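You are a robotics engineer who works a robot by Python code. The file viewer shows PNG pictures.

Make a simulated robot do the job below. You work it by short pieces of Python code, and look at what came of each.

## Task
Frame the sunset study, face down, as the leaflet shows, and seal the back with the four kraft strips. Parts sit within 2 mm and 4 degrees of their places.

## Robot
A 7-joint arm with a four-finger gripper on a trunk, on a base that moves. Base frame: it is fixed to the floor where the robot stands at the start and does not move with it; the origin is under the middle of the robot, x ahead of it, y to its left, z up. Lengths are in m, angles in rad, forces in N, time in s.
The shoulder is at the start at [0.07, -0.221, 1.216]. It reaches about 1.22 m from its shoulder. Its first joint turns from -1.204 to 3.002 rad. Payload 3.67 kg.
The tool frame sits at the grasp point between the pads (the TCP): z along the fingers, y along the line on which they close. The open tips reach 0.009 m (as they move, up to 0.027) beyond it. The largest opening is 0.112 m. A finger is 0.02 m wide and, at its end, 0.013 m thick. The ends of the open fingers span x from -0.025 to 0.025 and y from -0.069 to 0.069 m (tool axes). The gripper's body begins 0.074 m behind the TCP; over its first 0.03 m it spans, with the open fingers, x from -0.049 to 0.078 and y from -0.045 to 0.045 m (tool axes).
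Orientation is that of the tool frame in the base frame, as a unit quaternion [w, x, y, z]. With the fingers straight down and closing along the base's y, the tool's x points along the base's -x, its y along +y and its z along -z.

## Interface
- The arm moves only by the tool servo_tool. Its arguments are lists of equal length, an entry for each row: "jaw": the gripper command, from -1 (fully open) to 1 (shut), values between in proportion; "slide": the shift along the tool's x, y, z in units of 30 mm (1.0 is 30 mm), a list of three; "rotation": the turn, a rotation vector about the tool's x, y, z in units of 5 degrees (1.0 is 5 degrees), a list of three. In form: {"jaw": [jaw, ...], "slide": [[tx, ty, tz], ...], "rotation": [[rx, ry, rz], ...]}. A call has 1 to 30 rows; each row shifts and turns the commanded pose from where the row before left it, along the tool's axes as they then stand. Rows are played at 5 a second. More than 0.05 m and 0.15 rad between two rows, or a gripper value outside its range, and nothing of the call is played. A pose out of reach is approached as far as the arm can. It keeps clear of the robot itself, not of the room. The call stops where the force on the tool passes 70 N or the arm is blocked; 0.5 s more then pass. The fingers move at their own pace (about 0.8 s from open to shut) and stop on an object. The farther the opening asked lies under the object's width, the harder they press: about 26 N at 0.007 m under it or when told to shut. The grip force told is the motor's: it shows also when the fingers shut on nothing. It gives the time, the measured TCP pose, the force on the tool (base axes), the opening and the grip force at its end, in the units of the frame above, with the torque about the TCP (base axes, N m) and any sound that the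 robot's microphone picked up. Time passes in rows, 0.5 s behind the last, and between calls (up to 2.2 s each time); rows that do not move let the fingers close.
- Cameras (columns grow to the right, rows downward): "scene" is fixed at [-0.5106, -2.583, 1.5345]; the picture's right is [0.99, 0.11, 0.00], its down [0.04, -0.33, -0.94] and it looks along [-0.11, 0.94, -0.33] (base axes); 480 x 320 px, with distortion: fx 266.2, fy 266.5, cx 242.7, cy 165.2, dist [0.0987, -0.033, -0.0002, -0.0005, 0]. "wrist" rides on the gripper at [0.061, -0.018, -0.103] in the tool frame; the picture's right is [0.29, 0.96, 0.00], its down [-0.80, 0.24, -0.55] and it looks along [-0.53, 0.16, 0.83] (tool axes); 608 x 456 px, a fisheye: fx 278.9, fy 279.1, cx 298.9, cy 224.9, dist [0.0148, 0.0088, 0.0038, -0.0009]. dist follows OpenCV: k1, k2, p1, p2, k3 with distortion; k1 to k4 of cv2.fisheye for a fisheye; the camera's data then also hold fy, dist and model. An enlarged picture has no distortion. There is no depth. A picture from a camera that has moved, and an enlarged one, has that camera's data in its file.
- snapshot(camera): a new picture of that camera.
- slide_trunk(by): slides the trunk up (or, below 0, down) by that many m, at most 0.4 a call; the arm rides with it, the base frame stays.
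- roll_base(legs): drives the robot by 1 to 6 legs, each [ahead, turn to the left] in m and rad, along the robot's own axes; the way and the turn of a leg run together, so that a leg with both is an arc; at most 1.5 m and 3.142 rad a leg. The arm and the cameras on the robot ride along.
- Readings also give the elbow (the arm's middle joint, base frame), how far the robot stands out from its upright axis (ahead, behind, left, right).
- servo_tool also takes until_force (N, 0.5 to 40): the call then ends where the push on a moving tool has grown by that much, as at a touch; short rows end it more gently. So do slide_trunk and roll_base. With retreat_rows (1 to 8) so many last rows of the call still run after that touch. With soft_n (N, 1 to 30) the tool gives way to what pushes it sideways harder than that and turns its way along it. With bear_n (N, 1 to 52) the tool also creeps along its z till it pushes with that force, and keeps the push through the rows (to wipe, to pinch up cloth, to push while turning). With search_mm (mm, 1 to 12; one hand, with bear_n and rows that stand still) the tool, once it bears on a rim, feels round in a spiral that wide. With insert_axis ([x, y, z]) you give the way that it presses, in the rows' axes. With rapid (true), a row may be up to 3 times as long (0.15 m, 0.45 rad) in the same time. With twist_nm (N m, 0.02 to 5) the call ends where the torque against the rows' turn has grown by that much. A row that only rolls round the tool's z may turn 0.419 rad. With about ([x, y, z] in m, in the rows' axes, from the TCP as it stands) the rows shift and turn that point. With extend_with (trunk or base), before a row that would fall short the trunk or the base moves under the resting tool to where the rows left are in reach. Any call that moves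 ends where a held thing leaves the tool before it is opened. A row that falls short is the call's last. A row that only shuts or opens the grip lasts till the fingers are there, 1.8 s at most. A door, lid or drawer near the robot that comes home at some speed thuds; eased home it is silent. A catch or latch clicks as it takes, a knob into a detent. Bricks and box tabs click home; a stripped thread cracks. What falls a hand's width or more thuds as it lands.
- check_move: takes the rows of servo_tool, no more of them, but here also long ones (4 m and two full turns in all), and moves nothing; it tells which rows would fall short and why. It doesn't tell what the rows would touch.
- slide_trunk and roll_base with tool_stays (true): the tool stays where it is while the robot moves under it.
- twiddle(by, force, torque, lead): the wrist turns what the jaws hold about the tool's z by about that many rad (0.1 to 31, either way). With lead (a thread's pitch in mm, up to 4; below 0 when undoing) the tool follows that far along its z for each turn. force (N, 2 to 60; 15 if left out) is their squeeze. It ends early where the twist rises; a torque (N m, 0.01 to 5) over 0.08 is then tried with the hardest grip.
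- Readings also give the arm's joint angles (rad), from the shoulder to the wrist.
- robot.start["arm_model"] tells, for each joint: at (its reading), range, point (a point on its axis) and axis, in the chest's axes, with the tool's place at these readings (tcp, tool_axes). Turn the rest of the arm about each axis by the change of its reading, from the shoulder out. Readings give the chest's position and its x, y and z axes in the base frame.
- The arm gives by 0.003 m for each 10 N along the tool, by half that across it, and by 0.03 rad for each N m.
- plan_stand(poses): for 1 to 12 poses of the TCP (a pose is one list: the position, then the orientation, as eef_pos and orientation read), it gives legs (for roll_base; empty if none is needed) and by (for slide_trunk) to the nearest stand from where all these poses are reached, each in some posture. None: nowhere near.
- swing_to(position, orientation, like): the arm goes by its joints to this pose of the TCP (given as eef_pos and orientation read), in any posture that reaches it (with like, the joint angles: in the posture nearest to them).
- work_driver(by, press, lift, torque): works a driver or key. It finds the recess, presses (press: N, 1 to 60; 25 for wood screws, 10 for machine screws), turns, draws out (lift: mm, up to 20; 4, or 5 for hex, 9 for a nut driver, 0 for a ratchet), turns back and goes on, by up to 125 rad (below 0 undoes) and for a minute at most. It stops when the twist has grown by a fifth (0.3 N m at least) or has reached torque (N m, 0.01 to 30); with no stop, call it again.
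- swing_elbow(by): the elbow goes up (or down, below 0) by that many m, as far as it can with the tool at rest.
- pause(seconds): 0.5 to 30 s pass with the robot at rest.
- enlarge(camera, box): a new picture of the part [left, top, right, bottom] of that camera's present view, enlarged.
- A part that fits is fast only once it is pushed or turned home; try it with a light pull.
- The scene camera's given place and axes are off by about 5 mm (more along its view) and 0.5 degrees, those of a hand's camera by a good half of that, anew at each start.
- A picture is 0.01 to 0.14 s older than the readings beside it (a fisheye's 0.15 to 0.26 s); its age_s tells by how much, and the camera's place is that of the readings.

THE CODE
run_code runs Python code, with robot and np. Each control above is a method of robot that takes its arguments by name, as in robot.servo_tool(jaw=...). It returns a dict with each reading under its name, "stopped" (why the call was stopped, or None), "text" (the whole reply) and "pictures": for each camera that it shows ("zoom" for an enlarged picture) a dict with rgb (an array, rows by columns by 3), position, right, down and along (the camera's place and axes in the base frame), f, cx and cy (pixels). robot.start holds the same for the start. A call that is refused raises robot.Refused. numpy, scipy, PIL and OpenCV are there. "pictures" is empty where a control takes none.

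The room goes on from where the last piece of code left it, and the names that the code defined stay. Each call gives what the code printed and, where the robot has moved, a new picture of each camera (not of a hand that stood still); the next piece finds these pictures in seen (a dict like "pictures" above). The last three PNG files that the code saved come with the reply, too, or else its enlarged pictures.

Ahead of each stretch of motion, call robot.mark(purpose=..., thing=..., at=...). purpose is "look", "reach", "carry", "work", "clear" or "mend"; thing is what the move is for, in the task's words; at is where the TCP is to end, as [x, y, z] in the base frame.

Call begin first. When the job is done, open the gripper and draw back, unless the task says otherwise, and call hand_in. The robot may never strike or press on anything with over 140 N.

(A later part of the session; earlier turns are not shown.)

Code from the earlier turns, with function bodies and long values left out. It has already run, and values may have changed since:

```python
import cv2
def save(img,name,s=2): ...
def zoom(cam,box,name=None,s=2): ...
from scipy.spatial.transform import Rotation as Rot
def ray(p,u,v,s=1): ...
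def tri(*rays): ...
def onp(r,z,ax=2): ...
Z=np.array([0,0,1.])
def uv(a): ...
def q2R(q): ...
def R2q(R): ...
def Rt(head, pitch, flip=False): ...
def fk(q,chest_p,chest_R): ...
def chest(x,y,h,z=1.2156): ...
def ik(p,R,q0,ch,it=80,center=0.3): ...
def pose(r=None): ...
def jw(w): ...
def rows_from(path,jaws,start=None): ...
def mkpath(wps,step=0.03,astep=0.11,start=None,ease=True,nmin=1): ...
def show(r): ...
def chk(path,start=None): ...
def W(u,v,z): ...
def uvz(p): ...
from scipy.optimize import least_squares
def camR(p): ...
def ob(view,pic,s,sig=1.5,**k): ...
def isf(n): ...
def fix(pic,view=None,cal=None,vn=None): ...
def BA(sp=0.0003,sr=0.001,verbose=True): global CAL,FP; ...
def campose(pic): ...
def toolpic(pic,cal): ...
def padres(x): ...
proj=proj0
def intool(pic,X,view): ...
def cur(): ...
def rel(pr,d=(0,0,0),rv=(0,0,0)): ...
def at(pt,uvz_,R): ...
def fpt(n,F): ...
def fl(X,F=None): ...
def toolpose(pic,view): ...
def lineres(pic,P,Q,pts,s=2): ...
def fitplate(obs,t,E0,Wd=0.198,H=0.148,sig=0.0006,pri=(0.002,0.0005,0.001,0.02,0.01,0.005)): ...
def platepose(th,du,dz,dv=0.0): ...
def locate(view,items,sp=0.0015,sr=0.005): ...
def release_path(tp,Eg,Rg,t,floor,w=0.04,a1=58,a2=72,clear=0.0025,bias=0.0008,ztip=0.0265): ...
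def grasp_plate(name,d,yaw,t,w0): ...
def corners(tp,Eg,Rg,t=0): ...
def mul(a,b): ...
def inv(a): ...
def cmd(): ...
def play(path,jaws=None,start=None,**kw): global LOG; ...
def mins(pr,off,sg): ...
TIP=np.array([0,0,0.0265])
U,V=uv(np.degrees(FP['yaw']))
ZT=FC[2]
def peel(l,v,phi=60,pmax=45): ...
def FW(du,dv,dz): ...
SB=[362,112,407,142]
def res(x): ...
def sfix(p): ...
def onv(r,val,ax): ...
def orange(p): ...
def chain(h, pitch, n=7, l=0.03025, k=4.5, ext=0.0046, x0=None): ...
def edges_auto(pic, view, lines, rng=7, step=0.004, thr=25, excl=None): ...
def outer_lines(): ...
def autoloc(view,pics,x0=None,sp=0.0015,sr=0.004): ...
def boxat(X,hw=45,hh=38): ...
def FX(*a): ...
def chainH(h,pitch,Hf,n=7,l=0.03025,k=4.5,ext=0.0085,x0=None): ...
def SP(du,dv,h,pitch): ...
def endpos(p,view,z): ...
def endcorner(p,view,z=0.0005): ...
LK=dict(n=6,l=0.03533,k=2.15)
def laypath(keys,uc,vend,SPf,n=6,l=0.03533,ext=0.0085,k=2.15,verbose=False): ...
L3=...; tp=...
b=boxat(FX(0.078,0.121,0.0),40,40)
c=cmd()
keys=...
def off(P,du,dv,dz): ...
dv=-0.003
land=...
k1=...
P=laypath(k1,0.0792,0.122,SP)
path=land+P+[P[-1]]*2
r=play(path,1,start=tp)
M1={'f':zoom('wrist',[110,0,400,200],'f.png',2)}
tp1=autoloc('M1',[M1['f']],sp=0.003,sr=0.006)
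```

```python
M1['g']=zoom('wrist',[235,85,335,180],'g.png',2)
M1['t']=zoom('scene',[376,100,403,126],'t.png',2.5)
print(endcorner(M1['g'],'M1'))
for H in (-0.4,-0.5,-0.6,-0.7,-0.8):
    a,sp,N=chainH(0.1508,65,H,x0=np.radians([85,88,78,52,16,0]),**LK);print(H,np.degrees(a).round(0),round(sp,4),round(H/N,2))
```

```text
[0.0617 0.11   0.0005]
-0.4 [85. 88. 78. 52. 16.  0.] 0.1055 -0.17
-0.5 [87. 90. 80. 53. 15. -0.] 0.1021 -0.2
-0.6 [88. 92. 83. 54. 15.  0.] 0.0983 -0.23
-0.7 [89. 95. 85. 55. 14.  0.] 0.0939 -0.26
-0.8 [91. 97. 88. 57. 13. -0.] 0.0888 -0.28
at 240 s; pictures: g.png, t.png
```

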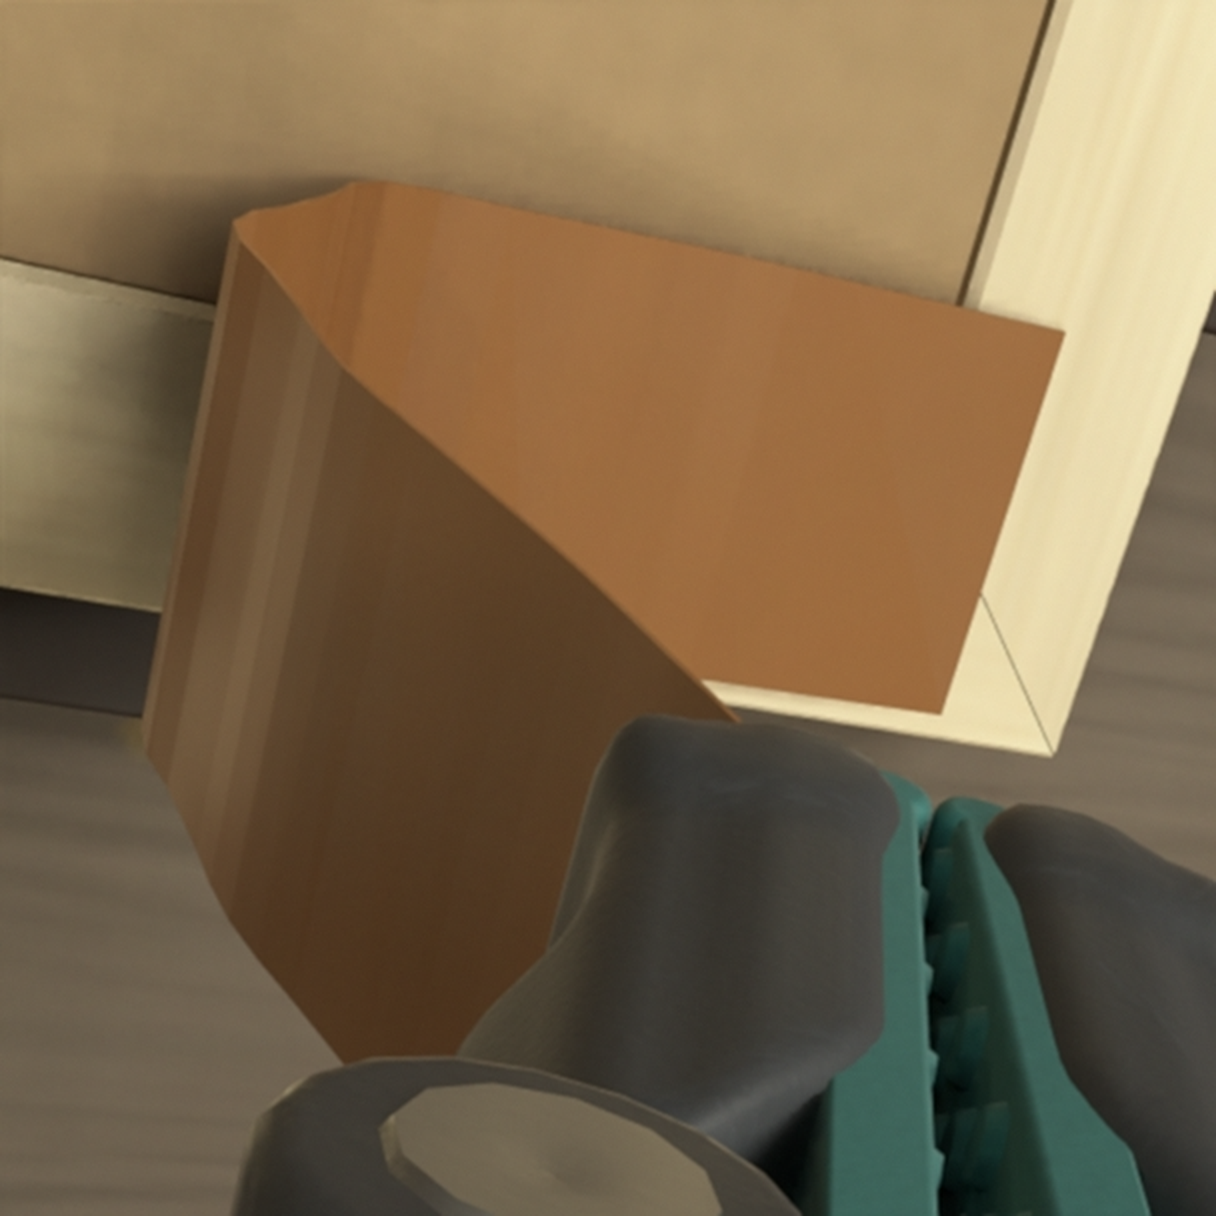

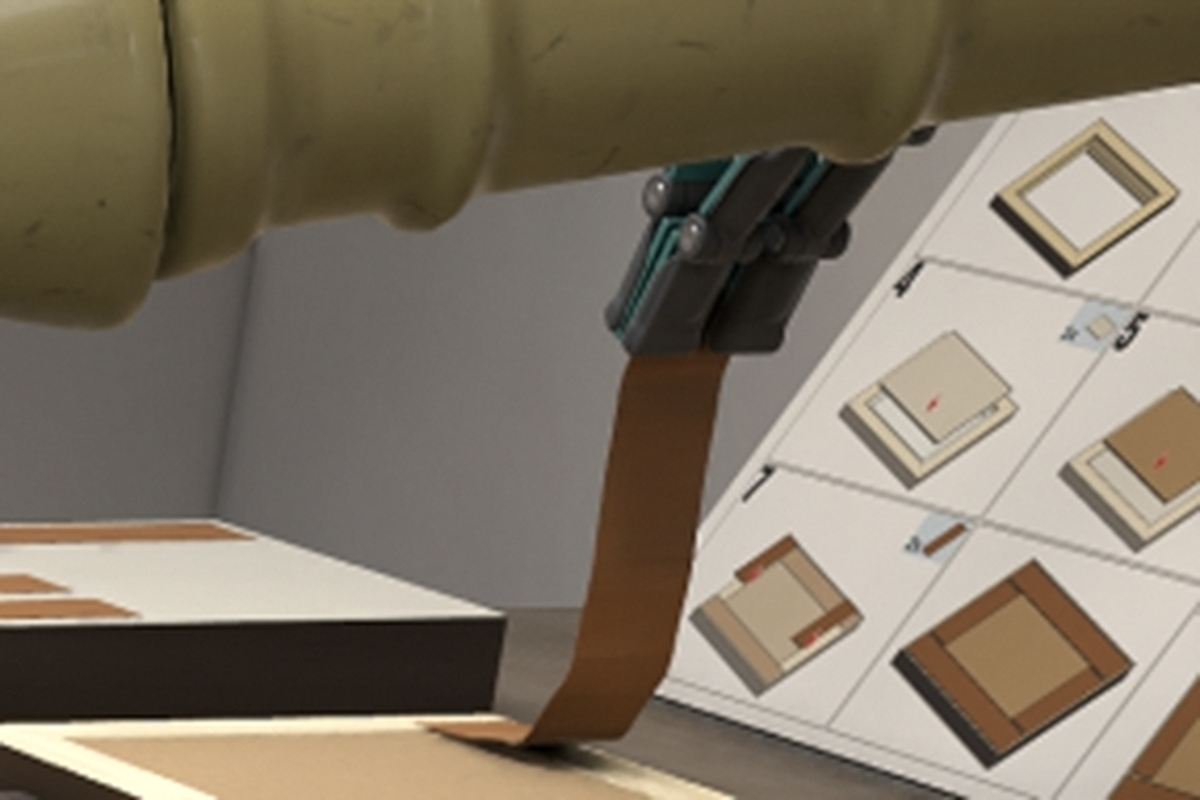

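```python
g=fix(M1['g'],'M1')
def onu(r,du):
    o,d=r;o=np.array(o);d=np.array(d);a=fl(o);b=fl(o+d);t=(du-a[0])/(b[0]-a[0]);return fl(o+t*d)
pts=[(1063,332),(790,268),(440,190),(356,182),(250,212),(234,222),(345,370),(590,575),(740,720)]
Q=[onu(ray(g,x,y,2),0.0615) for x,y in pts]
for q in Q:print(q)
a,sp,N=chainH(0.1508,65,-0.68,x0=np.radians([85,88,78,52,16,0]),**LK)
p=np.array([0.0153+0.0085*np.cos(np.radians(65)),0.1508-0.0085*np.sin(np.radians(65))]);J=[p]
for x in a: J.append(J[-1]+0.03533*np.array([np.cos(x),-np.sin(x)]))
im=cv2.resize(M1['g']['rgb'],None,fx=2,fy=2)
for j in J:
    q=proj(g,FX(0.0615,j[0],j[1]))[0]*2;print(j,q);cv2.circle(im,(int(q[0]),int(q[1])),6,(0,0,255),2)
save(im,'g.png',1)
```

```text
[0.0615 0.1099 0.0004]
[0.0615 0.0805 0.002 ]
[0.0615 0.0467 0.0056]
[0.0615 0.0378 0.0109]
[0.0615 0.023  0.0318]
[0.0615 0.0204 0.0365]
[0.0615 0.0168 0.0721]
[0.0615 0.0194 0.106 ]
[0.0615 0.0194 0.126 ]
[0.0189 0.1431] [882.5266 864.9091]
[0.0194 0.1078] [601.2298 586.151 ]
[0.0168 0.0725] [346.8749 371.5478]
[0.0202 0.0374] [233.5579 224.2504]
[0.0405 0.0084] [377.5881 181.0018]
[0.0748 0.    ] [721.5899 246.5199]
[0.1101 0.    ] [1062.3322  330.6791]
at 240 s; pictures: g.png
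```

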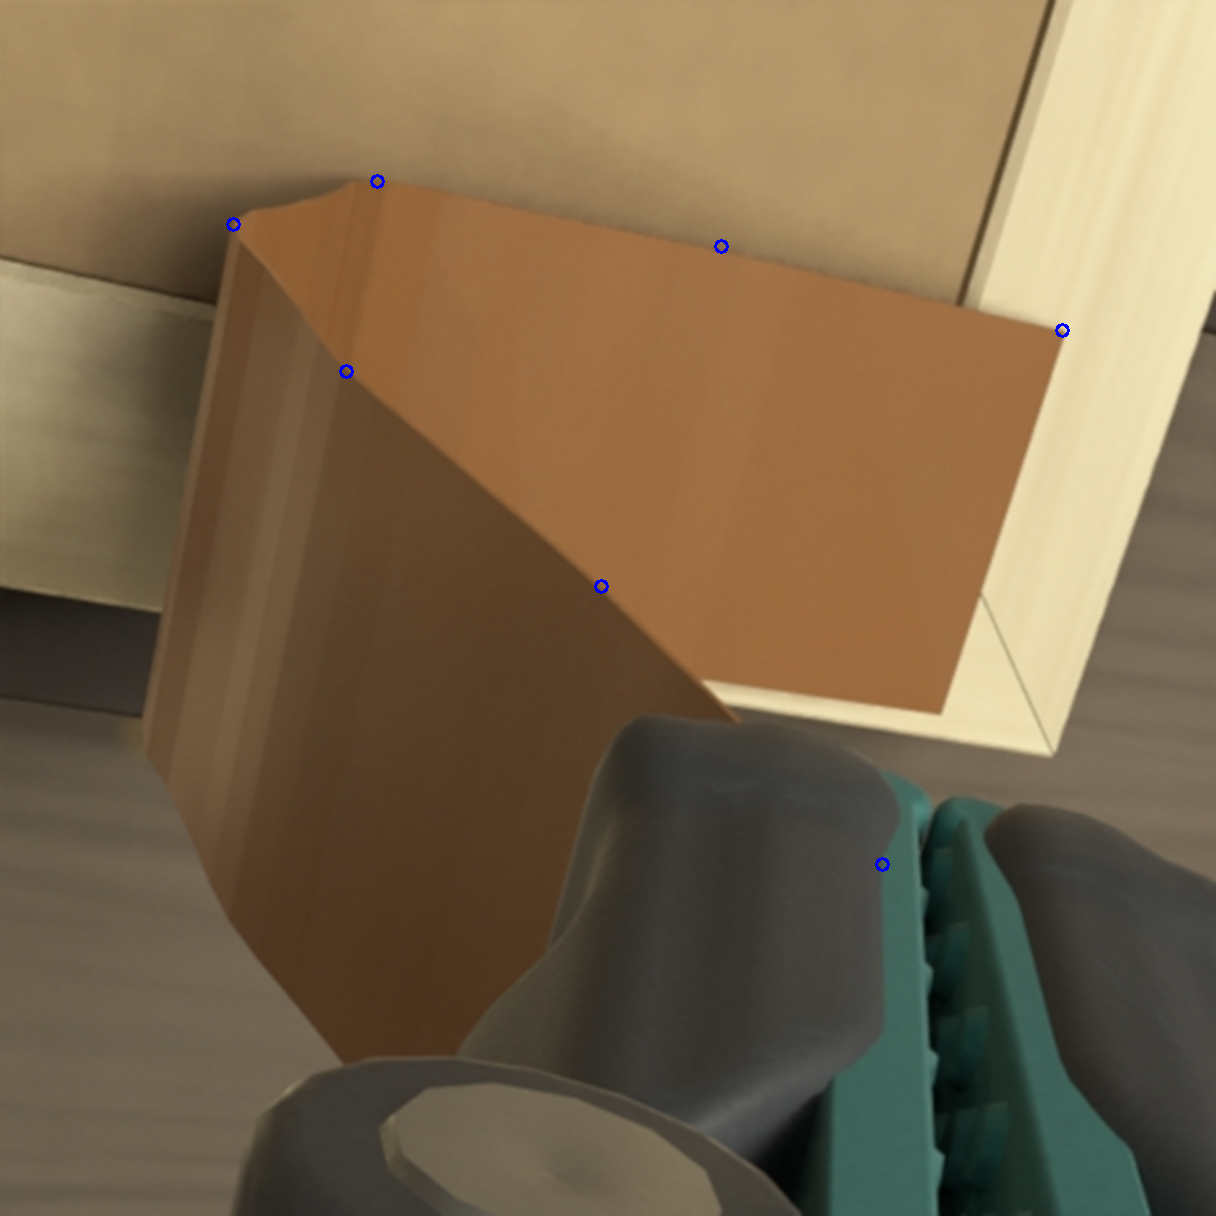

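```python
robot.mark(purpose='mend',thing='long kraft strip',at=[float(x) for x in off(tp1,-0.008,0.003,0.001)[0]])
path=[off(tp1,-0.008*f,0.003*f,0.001*f) for f in (0.2,0.55,0.85,1,1,1)]
r=play(path,1,start=tp1,until_force=4)
M2={'f':zoom('wrist',[110,0,400,200])}
M2['e']=zoom('wrist',[235,85,335,180],'e.png',2)
tp2=autoloc('M2',[M2['f']],sp=0.003,sr=0.006)
print(endcorner(M2['e'],'M2'))
```

```text
t 241.8 pos [0.7536 0.4653 1.109 ] uvz [0.8184 0.3387 1.109 ] pitch 64.72 xhead -260.77 xz 0.28 F [0.0, 0.2, -0.2] T [0.01, 0.0, 0.01] open 0.0004 grip 20.3 stopped None
    mean force: [0.46, 0.07, -0.36] | joint angles: [1.82, 0.864, 1.398, 1.625, 1.822, 1.148, -1.772] | joints allow a turn about the tool's z of: [5.236, -1.222]
    meas [0.0702 0.009  0.177 ] meas-target [-0.0016  0.0019  0.0011] [0.0063 0.005  0.0027]
autoloc [('o_nl__o_nh', 15, 15, 0.01), ('o_fl__o_fh', 42, 41, -0.03), ('o_nh__o_fh', 49, 49, 0.01)]
 true-meas [ 0.0014 -0.002  -0.002 ] [-0.001  -0.0015 -0.0036] tip [0.0716 0.0183 0.151 ] x axis [-1.      0.0041  0.0035]
[0.0535 0.1122 0.0005]
at 242 s; pictures: scene, wrist, e.png
```

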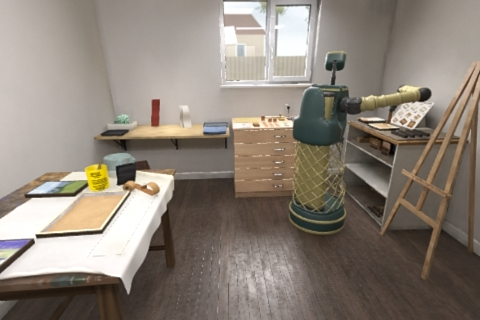

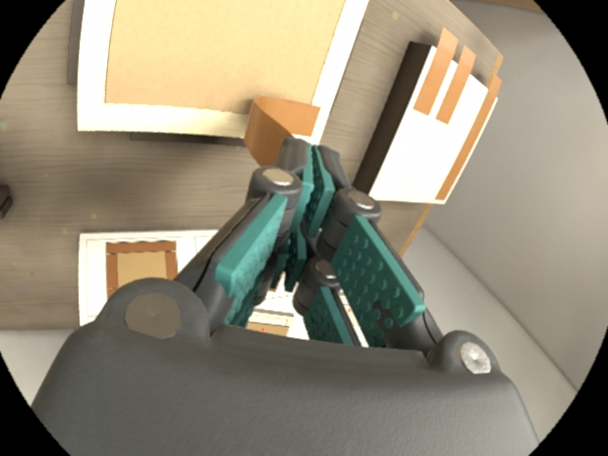

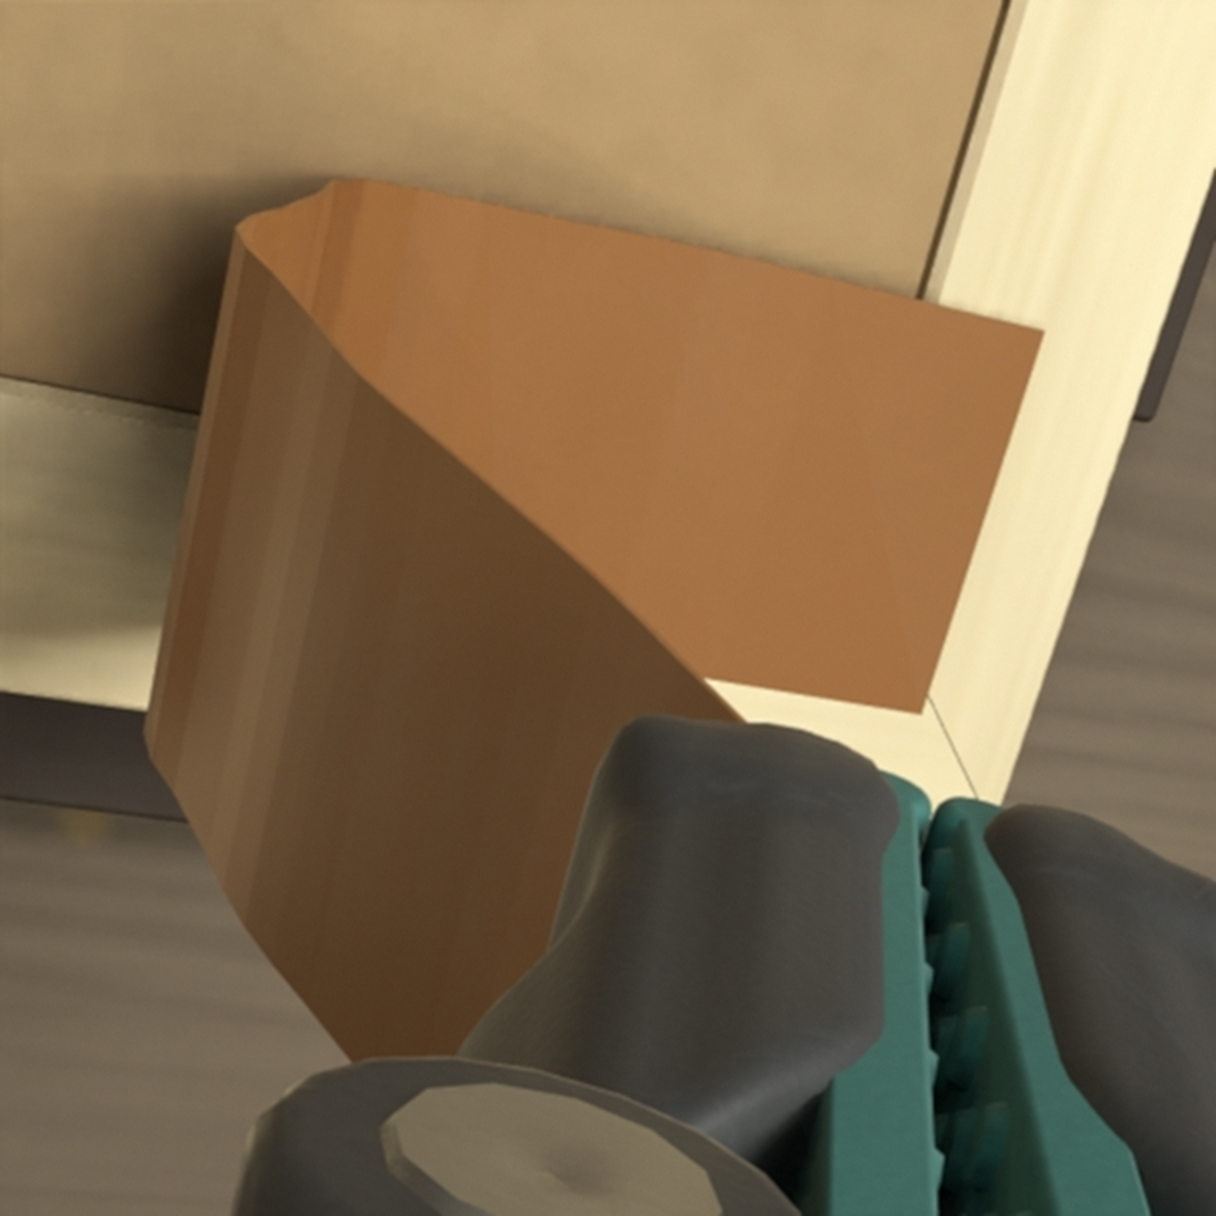

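```python
robot.mark(purpose='mend',thing='long kraft strip',at=[float(x) for x in off(tp2,0.0065,0.011,0)[0]])
us=np.array([-0.002,-0.006,-0.010,-0.012,-0.012,-0.010,-0.006,-0.001,0.003,0.0055,0.0065,0.0065,0.0065])
ss=np.cumsum(abs(np.diff(np.r_[0,us])))
path=[off(tp2,u_,0.29*s_+min(0.003,s_*0.5),0.0) for u_,s_ in zip(us,ss)]
r=play(path,1,start=tp2,until_force=4)
M3={'f':zoom('wrist',[110,0,400,200])}
M3['e']=zoom('wrist',[235,85,335,180],'e.png',2)
tp3=autoloc('M3',[M3['f']],sp=0.003,sr=0.006)
print(endcorner(M3['e'],'M3'))
```

```text
t 243.0 pos [0.751  0.4683 1.11  ] uvz [0.8163 0.342  1.11  ] pitch 64.62 xhead -260.91 xz 0.19 F [0.4, -0.6, -1.2] T [-0.01, -0.03, -0.02] open 0.0004 grip 20.1 stopped stopped in row 3: the force on the tool changed by as much as was asked; the commanded pose now lies on the row's line, as far along as the tool got
    joint angles: [1.822, 0.859, 1.396, 1.627, 1.819, 1.145, -1.761] | joints allow a turn about the tool's z of: [5.236, -1.222] | stopped in row 3: the force on the tool changed by as much as was asked; the commanded pose now lies on the row's line, as far along as the tool got
    meas [0.0684 0.0114 0.1774] meas-target [-0.0097 -0.0075  0.0024] [0.0001 0.0007 0.0018]
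autoloc [('o_nl__o_nh', 16, 16, -0.03), ('o_fl__o_fh', 42, 42, -0.04), ('o_nh__o_fh', 49, 49, -0.02)]
 true-meas [ 0.0005 -0.0007 -0.0011] [ 0.0005 -0.0031 -0.003 ] tip [0.0689 0.0219 0.1523] x axis [-1.      0.0053  0.0012]
[0.0519 0.1156 0.0005]
at 243 s; pictures: scene, wrist, e.png
```

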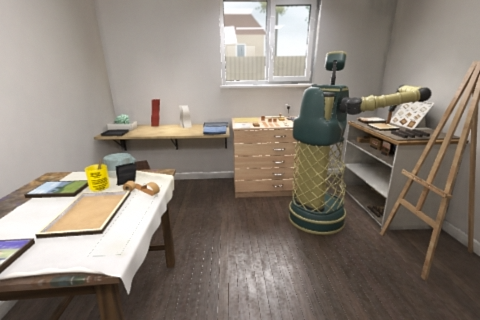

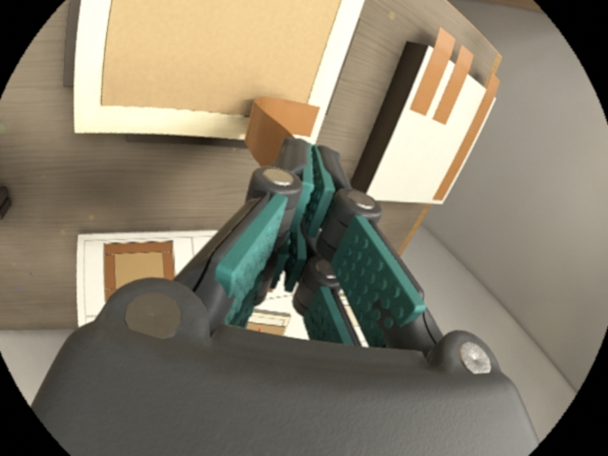

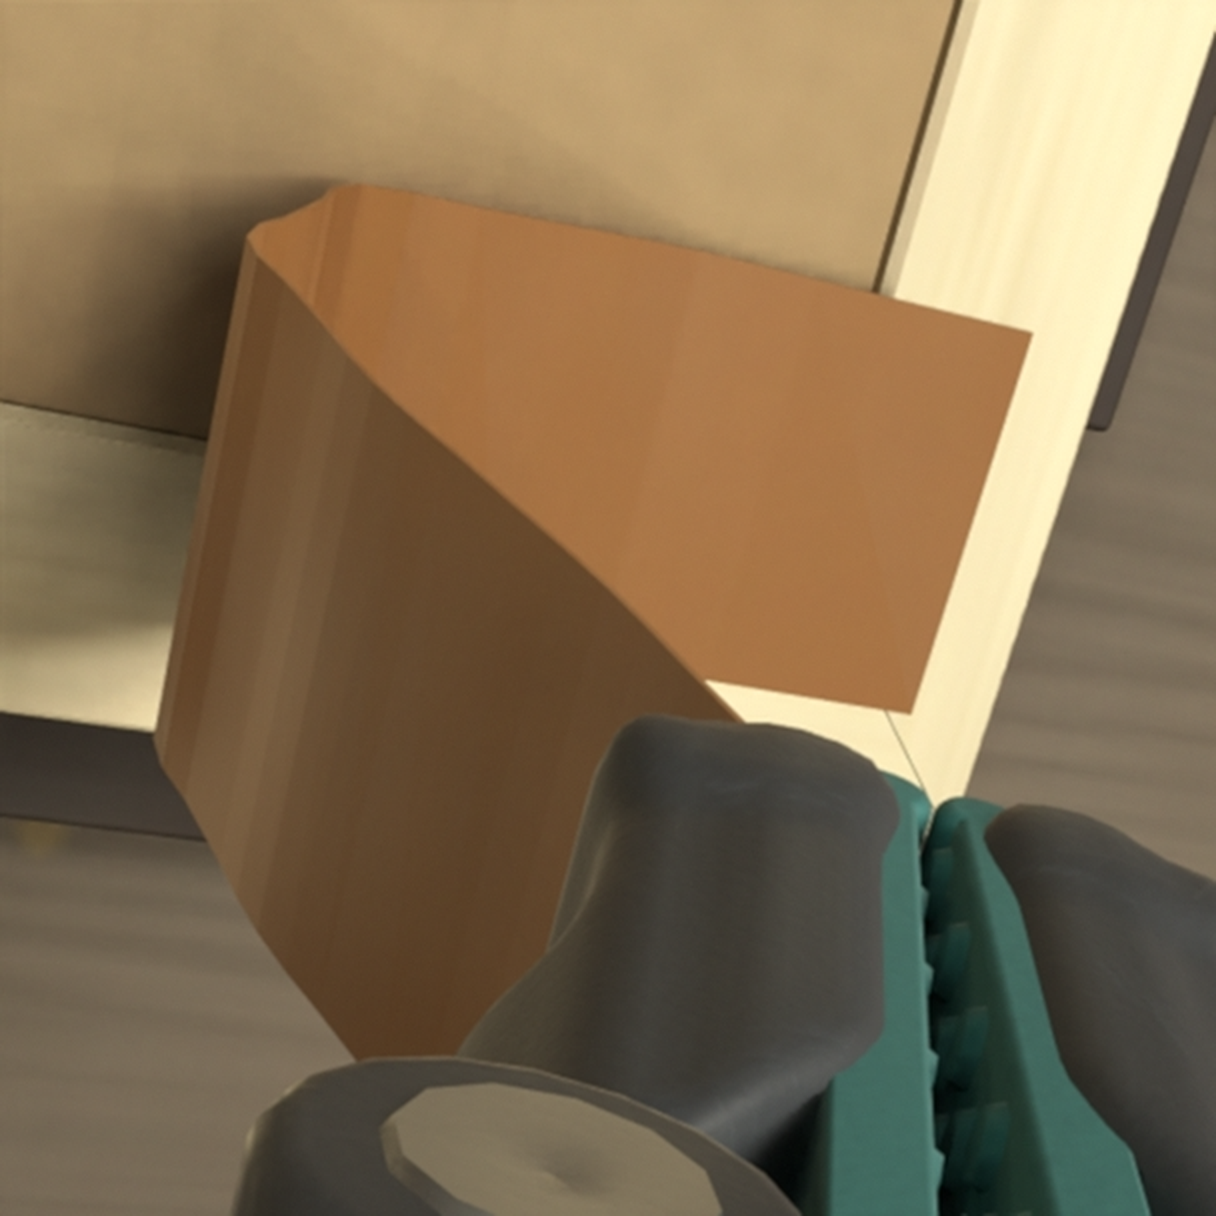

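```python
robot.mark(purpose='mend',thing='long kraft strip',at=[float(x) for x in off(tp3,0.009,0.006,0)[0]])
path=[off(tp3,0.009*f,0.006*f,0.001*f) for f in (0.2,0.55,0.85,1,1,1)]
r=play(path,1,start=tp3,until_force=4)
def meas(view,eb=[235,85,335,180],fb=[110,0,400,200],name='e.png'):
    M={'f':zoom('wrist',fb)}
    M['e']=zoom('wrist',eb,name,2)
    t=autoloc(view,[M['f']],sp=0.003,sr=0.006)
    print('end',endcorner(M['e'],view));return M,t
M4,tp4=meas('M4')
```

```text
t 244.4 pos [0.7572 0.4765 1.1106] uvz [0.8237 0.3491 1.1106] pitch 64.61 xhead -260.88 xz 0.30 F [0.0, 0.1, -0.8] T [0.0, 0.01, -0.01] open 0.0004 grip 20.4 stopped None
    mean force: [0.25, -0.08, 0.1] | joint angles: [1.819, 0.843, 1.398, 1.593, 1.827, 1.148, -1.78] | joints allow a turn about the tool's z of: [5.236, -1.222]
    meas [0.0769 0.0184 0.1773] meas-target [-0.001   0.0018  0.0001] [0.0004 0.0039 0.0038]
autoloc [('o_nl__o_nh', 10, 10, 0.01), ('o_fl__o_fh', 46, 43, -0.01), ('o_nh__o_fh', 49, 49, -0.0)]
 true-meas [ 0.0004 -0.0019 -0.0005] [ 0.0005 -0.0023 -0.0042] tip [0.0773 0.0279 0.1528] x axis [-1.      0.0058  0.0028]
end [0.0599 0.1183 0.0005]
at 244 s; pictures: scene, wrist, e.png
```

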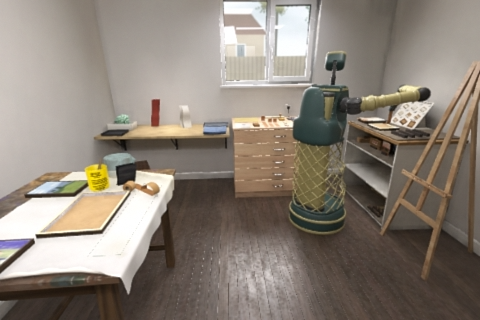

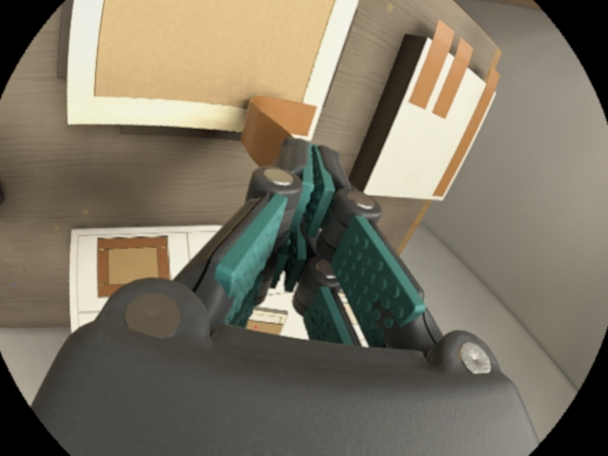

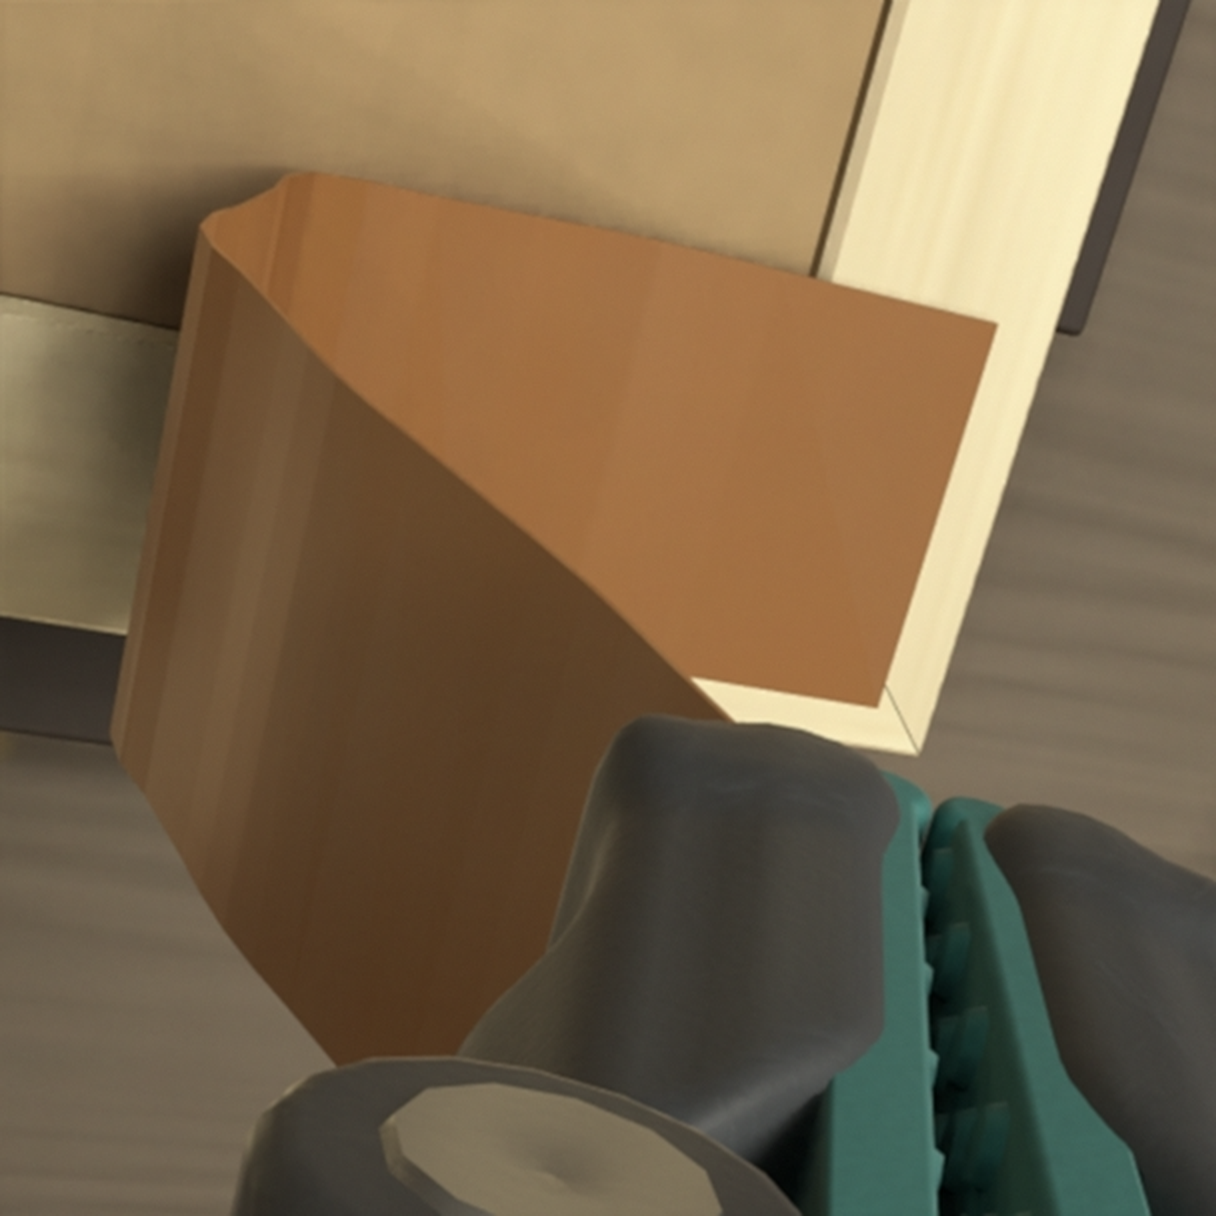

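```python
from scipy.ndimage import map_coordinates, gaussian_filter
def edgefit(pic,view,A,B,z=0.0005,rng=0.003,n=25,ch=(0,0.5,0.5),raw=False):
    # A,B (du,dv): nominal edge; finds strongest step across it; returns measured frame coords at both ends
    g=fix(pic,view);im=gaussian_filter(pic['rgb'].astype(float)@np.array(ch),0.7)
    A=np.array(A,float);B=np.array(B,float);d=(B-A)/np.linalg.norm(B-A);nn=np.array([-d[1],d[0]]);ts=np.linspace(0,1,n);os_=np.linspace(-rng,rng,121);out=[]
    for t in ts:
        px=np.array([proj(g,FX(*(A+(B-A)*t+nn*o),z))[0] for o in (os_[0],os_[-1])])
        px=px[0]+(px[1]-px[0])*np.linspace(0,1,121)[:,None]
        if px.min()<1 or px[:,0].max()>im.shape[1]-2 or px[:,1].max()>im.shape[0]-2: continue
        pr=map_coordinates(im,[px[:,1],px[:,0]],order=3);gr=abs(np.gradient(pr));k=np.argmax(gr);out.append((t,os_[k],gr[k]))
    out=np.array(out)
    if raw: return np.array([np.r_[A+(B-A)*t+nn*o,s] for t,o,s in out])
    s=least_squares(lambda x:(x[0]+x[1]*out[:,0]-out[:,1])/0.0001,[np.median(out[:,1]),0],loss='cauchy',x_scale=0.001)
    a=A+nn*s.x[0];b=B+nn*(s.x[0]+s.x[1]);print('  edge',a.round(4),b.round(4),'inl',int((abs(s.fun)<1.5).sum()),'/',len(out),'slope %.4f'%(s.x[1]/np.linalg.norm(B-A)));return a,b
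edgefit(M4['e'],'M4',(0.061,0.1183),(0.095,0.1183),rng=0.002)
edgefit(M4['e'],'M4',(0.061,0.125),(0.095,0.125),z=-0.0007,rng=0.002)
edgefit(M4['e'],'M4',(0.06,0.085),(0.06,0.117),rng=0.002)
edgefit(M4['e'],'M4',(0.096,0.098),(0.096,0.117),rng=0.002)
edgefit(M4['e'],'M4',(0.1,0.116),(0.1,0.124),z=-0.0007,rng=0.002)
```

```text
edge [0.061  0.1183] [0.095 0.118] inl 25 / 25 slope -0.0073
  edge [0.061 0.125] [0.095 0.125] inl 25 / 25 slope 0.0004
  edge [0.0593 0.085 ] [0.0597 0.117 ] inl 22 / 25 slope -0.0118
  edge [0.0955 0.098 ] [0.0956 0.117 ] inl 24 / 25 slope -0.0054
  edge [0.0999 0.116 ] [0.0999 0.124 ] inl 25 / 25 slope -0.0010
at 244 s; pictures: none, as the robot has not moved
```

```python
def yawabout(P,X,a):
    Rz=Rot.from_rotvec(Z*a).as_matrix();return (X+Rz@(P[0]-X),Rz@P[1])
XE=FX(0.078,0.118,0)
us=[0.001,0.0032,0.0048,0.005,0.0035,0.0013,0.0003,0.0003,0.0003];fs=[0.1,0.3,0.5,0.55,0.7,0.9,1,1,1]
path=[off(yawabout(tp4,XE,0.0075*f),u_,0.002*f,0) for u_,f in zip(us,fs)]
robot.mark(purpose='mend',thing='long kraft strip',at=[float(x) for x in path[-1][0]])
r=play(path,1,start=tp4,until_force=4)
M5,tp5=meas('M5')
edgefit(M5['e'],'M5',(0.061,0.121),(0.095,0.121),rng=0.0025)
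edgefit(M5['e'],'M5',(0.06,0.09),(0.06,0.118),rng=0.002)
edgefit(M5['e'],'M5',(0.096,0.102),(0.096,0.118),rng=0.002)
```

```text
t 246.4 pos [0.7602 0.4776 1.1097] uvz [0.8269 0.3497 1.1097] pitch 64.61 xhead -260.48 xz -0.03 F [2.0, -0.1, -0.2] T [0.03, -0.24, -0.11] open 0.0004 grip 19.8 stopped None
    mean force: [2.79, 0.45, 0.11] | joint angles: [1.817, 0.838, 1.396, 1.587, 1.827, 1.147, -1.791] | joints allow a turn about the tool's z of: [5.411, -1.222]
    meas [0.0797 0.0198 0.1768] meas-target [ 0.0014  0.0012 -0.    ] [-0.0009 -0.0021  0.0023]
autoloc [('o_nl__o_nh', 7, 7, -0.01), ('o_fl__o_fh', 45, 43, -0.03), ('o_nh__o_fh', 49, 49, -0.01)]
 true-meas [ 0.0008 -0.0008 -0.0011] [-0.0002 -0.0015 -0.0025] tip [0.0805 0.0302 0.1517] x axis [-1.     -0.0016 -0.0008]
end [0.0631 0.1204 0.0005]
  edge [0.061  0.1202] [0.095  0.1204] inl 24 / 25 slope 0.0042
  edge [0.062 0.09 ] [0.062 0.118] inl 11 / 25 slope -0.0013
  edge [0.0959 0.102 ] [0.0945 0.118 ] inl 4 / 25 slope 0.0880
at 246 s; pictures: scene, wrist, e.png
```

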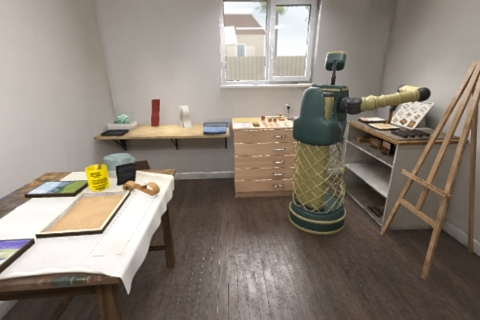

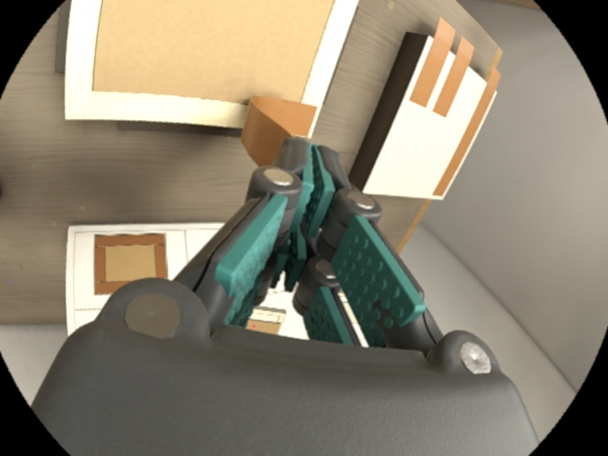

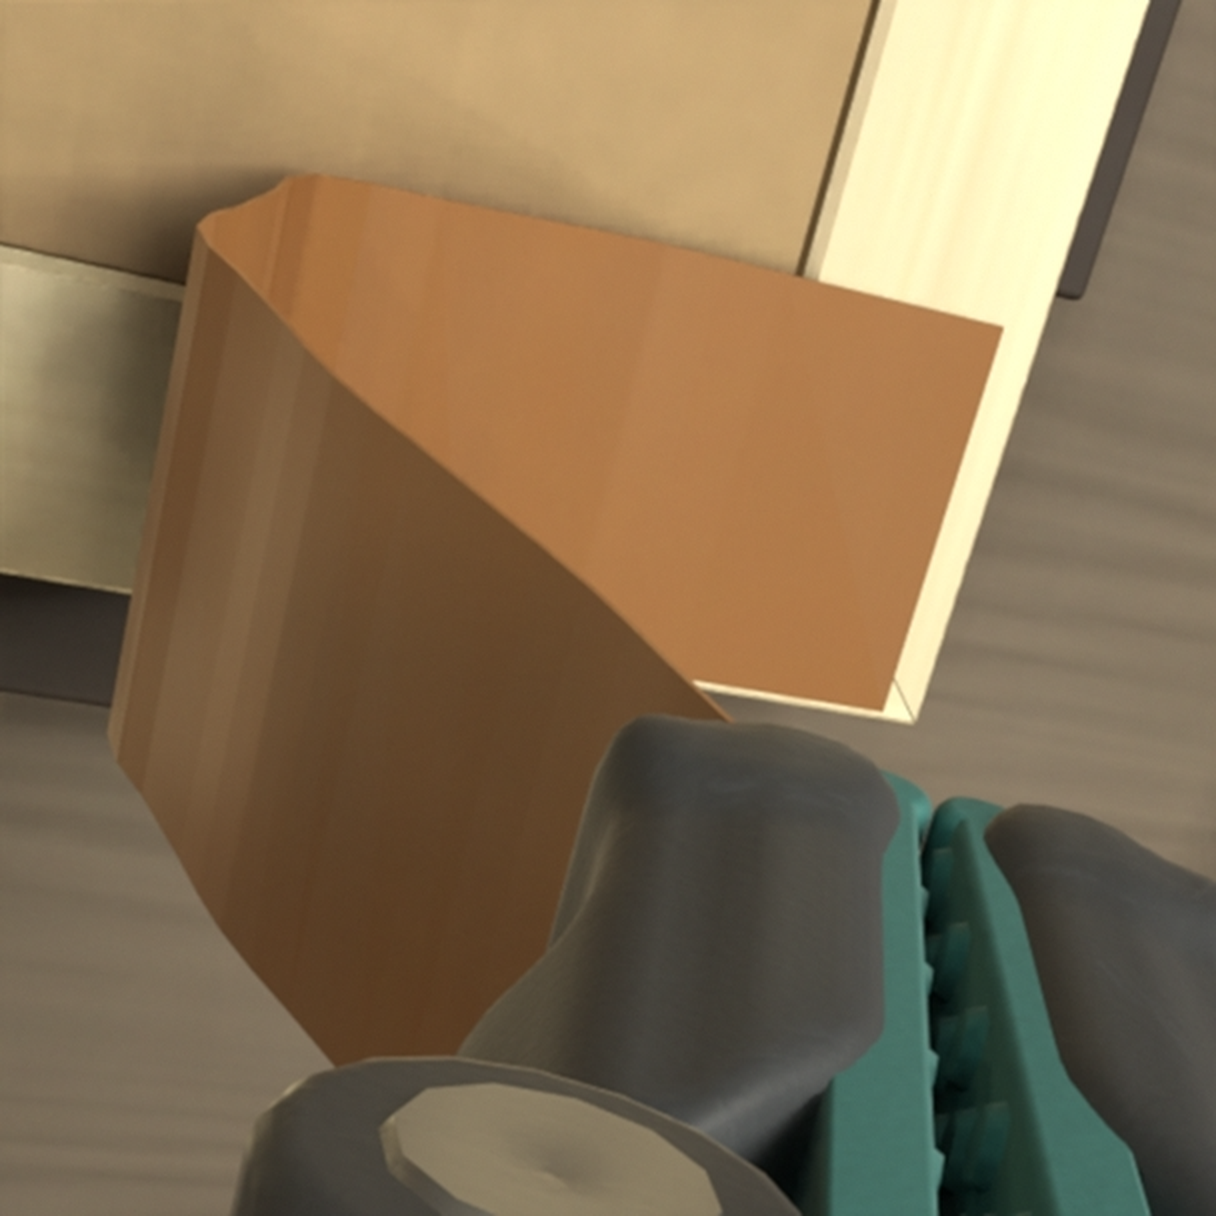

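```python
M6,tp6=meas('M6')
edgefit(M6['e'],'M6',(0.064,0.121),(0.095,0.121),rng=0.0025)
print(fl(cur()[0]),fl(cmd()[0]))
r=robot.snapshot(camera='wrist');print(r['text'][:1500])
```

```text
autoloc [('o_nl__o_nh', 7, 7, -0.01), ('o_fl__o_fh', 44, 43, 0.02), ('o_nh__o_fh', 49, 49, -0.01)]
 true-meas [ 0.0008 -0.0008 -0.0011] [-0.0004 -0.0013 -0.0024] tip [0.0805 0.0303 0.1517] x axis [-1.     -0.0017 -0.0006]
end [0.0631 0.1204 0.0005]
  edge [0.064  0.1203] [0.095  0.1204] inl 25 / 25 slope 0.0036
[0.0797 0.0198 0.1768] [0.0786 0.0199 0.1774]
taken
at 246 s; pictures: e.png
```

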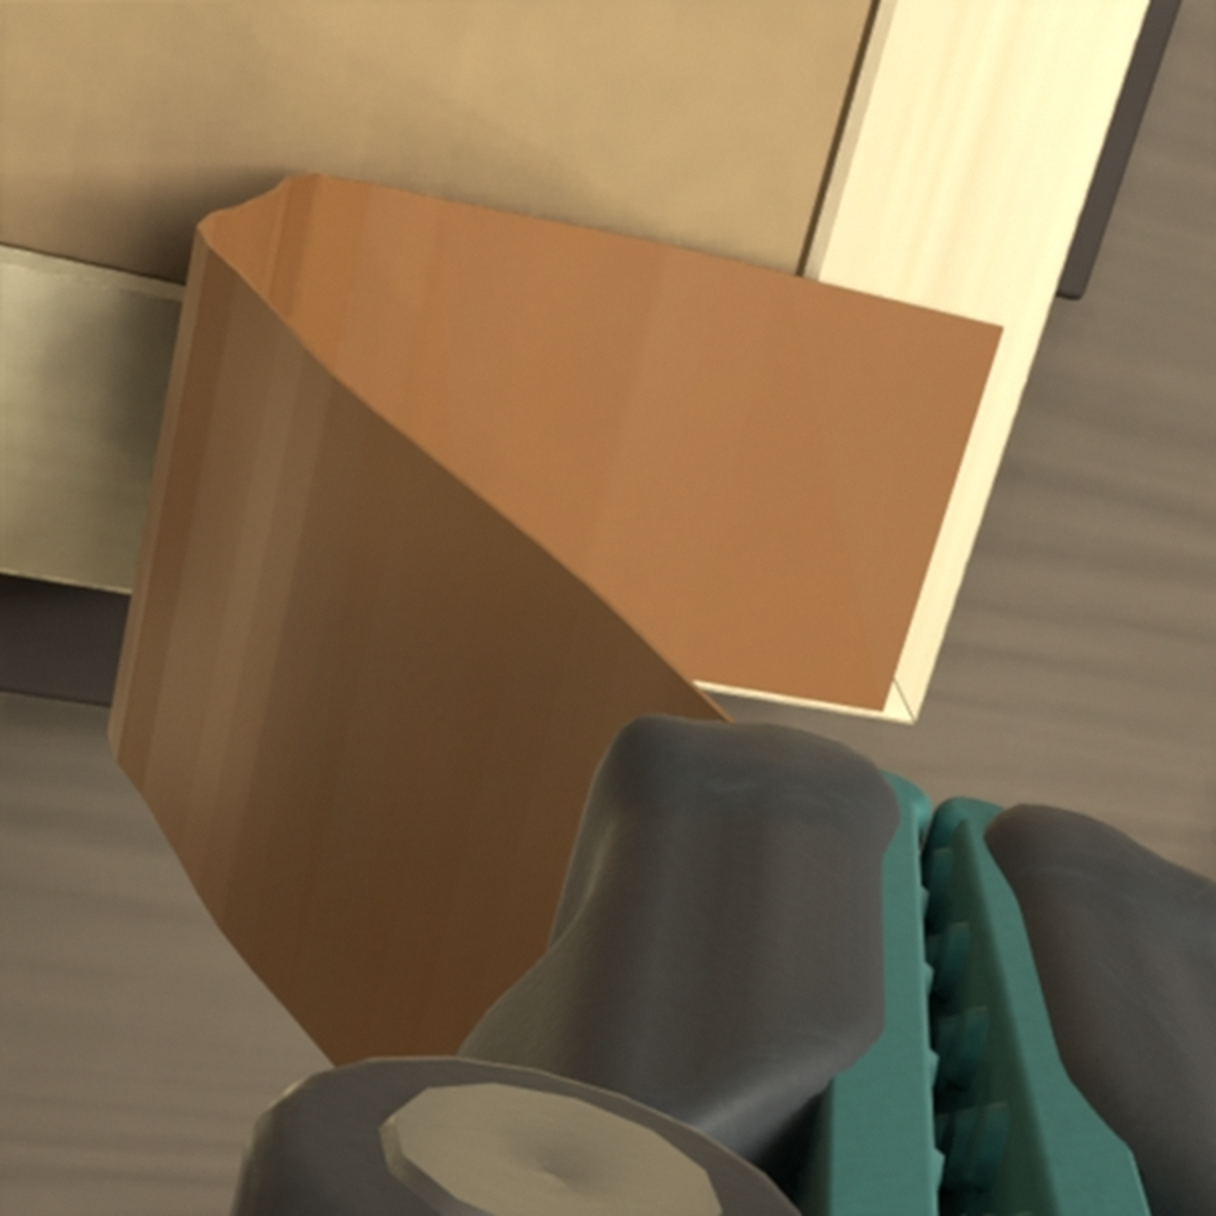

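```python
path=[off(tp6,-0.0018*f,0.001*f,0.003*f) for f in (0.3,0.7,1,1,1)]
robot.mark(purpose='mend',thing='long kraft strip',at=[float(x) for x in path[-1][0]])
r=play(path,1,start=tp6,until_force=5)
M7,tp7=meas('M7')
edgefit(M7['e'],'M7',(0.064,0.121),(0.094,0.121),rng=0.0025)
```

```text
t 247.6 pos [0.7565 0.4785 1.1125] uvz [0.8233 0.3512 1.1125] pitch 64.67 xhead -260.35 xz 0.54 F [0.4, -0.2, 0.4] T [0.0, 0.06, -0.01] open 0.0004 grip 20.2 stopped None
    mean force: [0.07, 0.23, -0.18] | joint angles: [1.819, 0.836, 1.4, 1.583, 1.838, 1.154, -1.792] | joints allow a turn about the tool's z of: [5.236, -1.222]
    meas [0.0769 0.0217 0.181 ] meas-target [-0.0018  0.0017  0.0023] [0.0008 0.008  0.0068]
autoloc [('o_nl__o_nh', 10, 10, 0.0), ('o_fl__o_fh', 45, 42, 0.02), ('o_nh__o_fh', 49, 49, -0.01)]
 true-meas [ 0.0002 -0.001  -0.0025] [-0.0006 -0.001  -0.004 ] tip [0.077  0.032  0.1545] x axis [-1.     -0.0044  0.0063]
end [0.0584 0.1218 0.0005]
  edge [0.064  0.1219] [0.094 0.122] inl 25 / 25 slope 0.0015
at 248 s; pictures: scene, wrist, e.png
```

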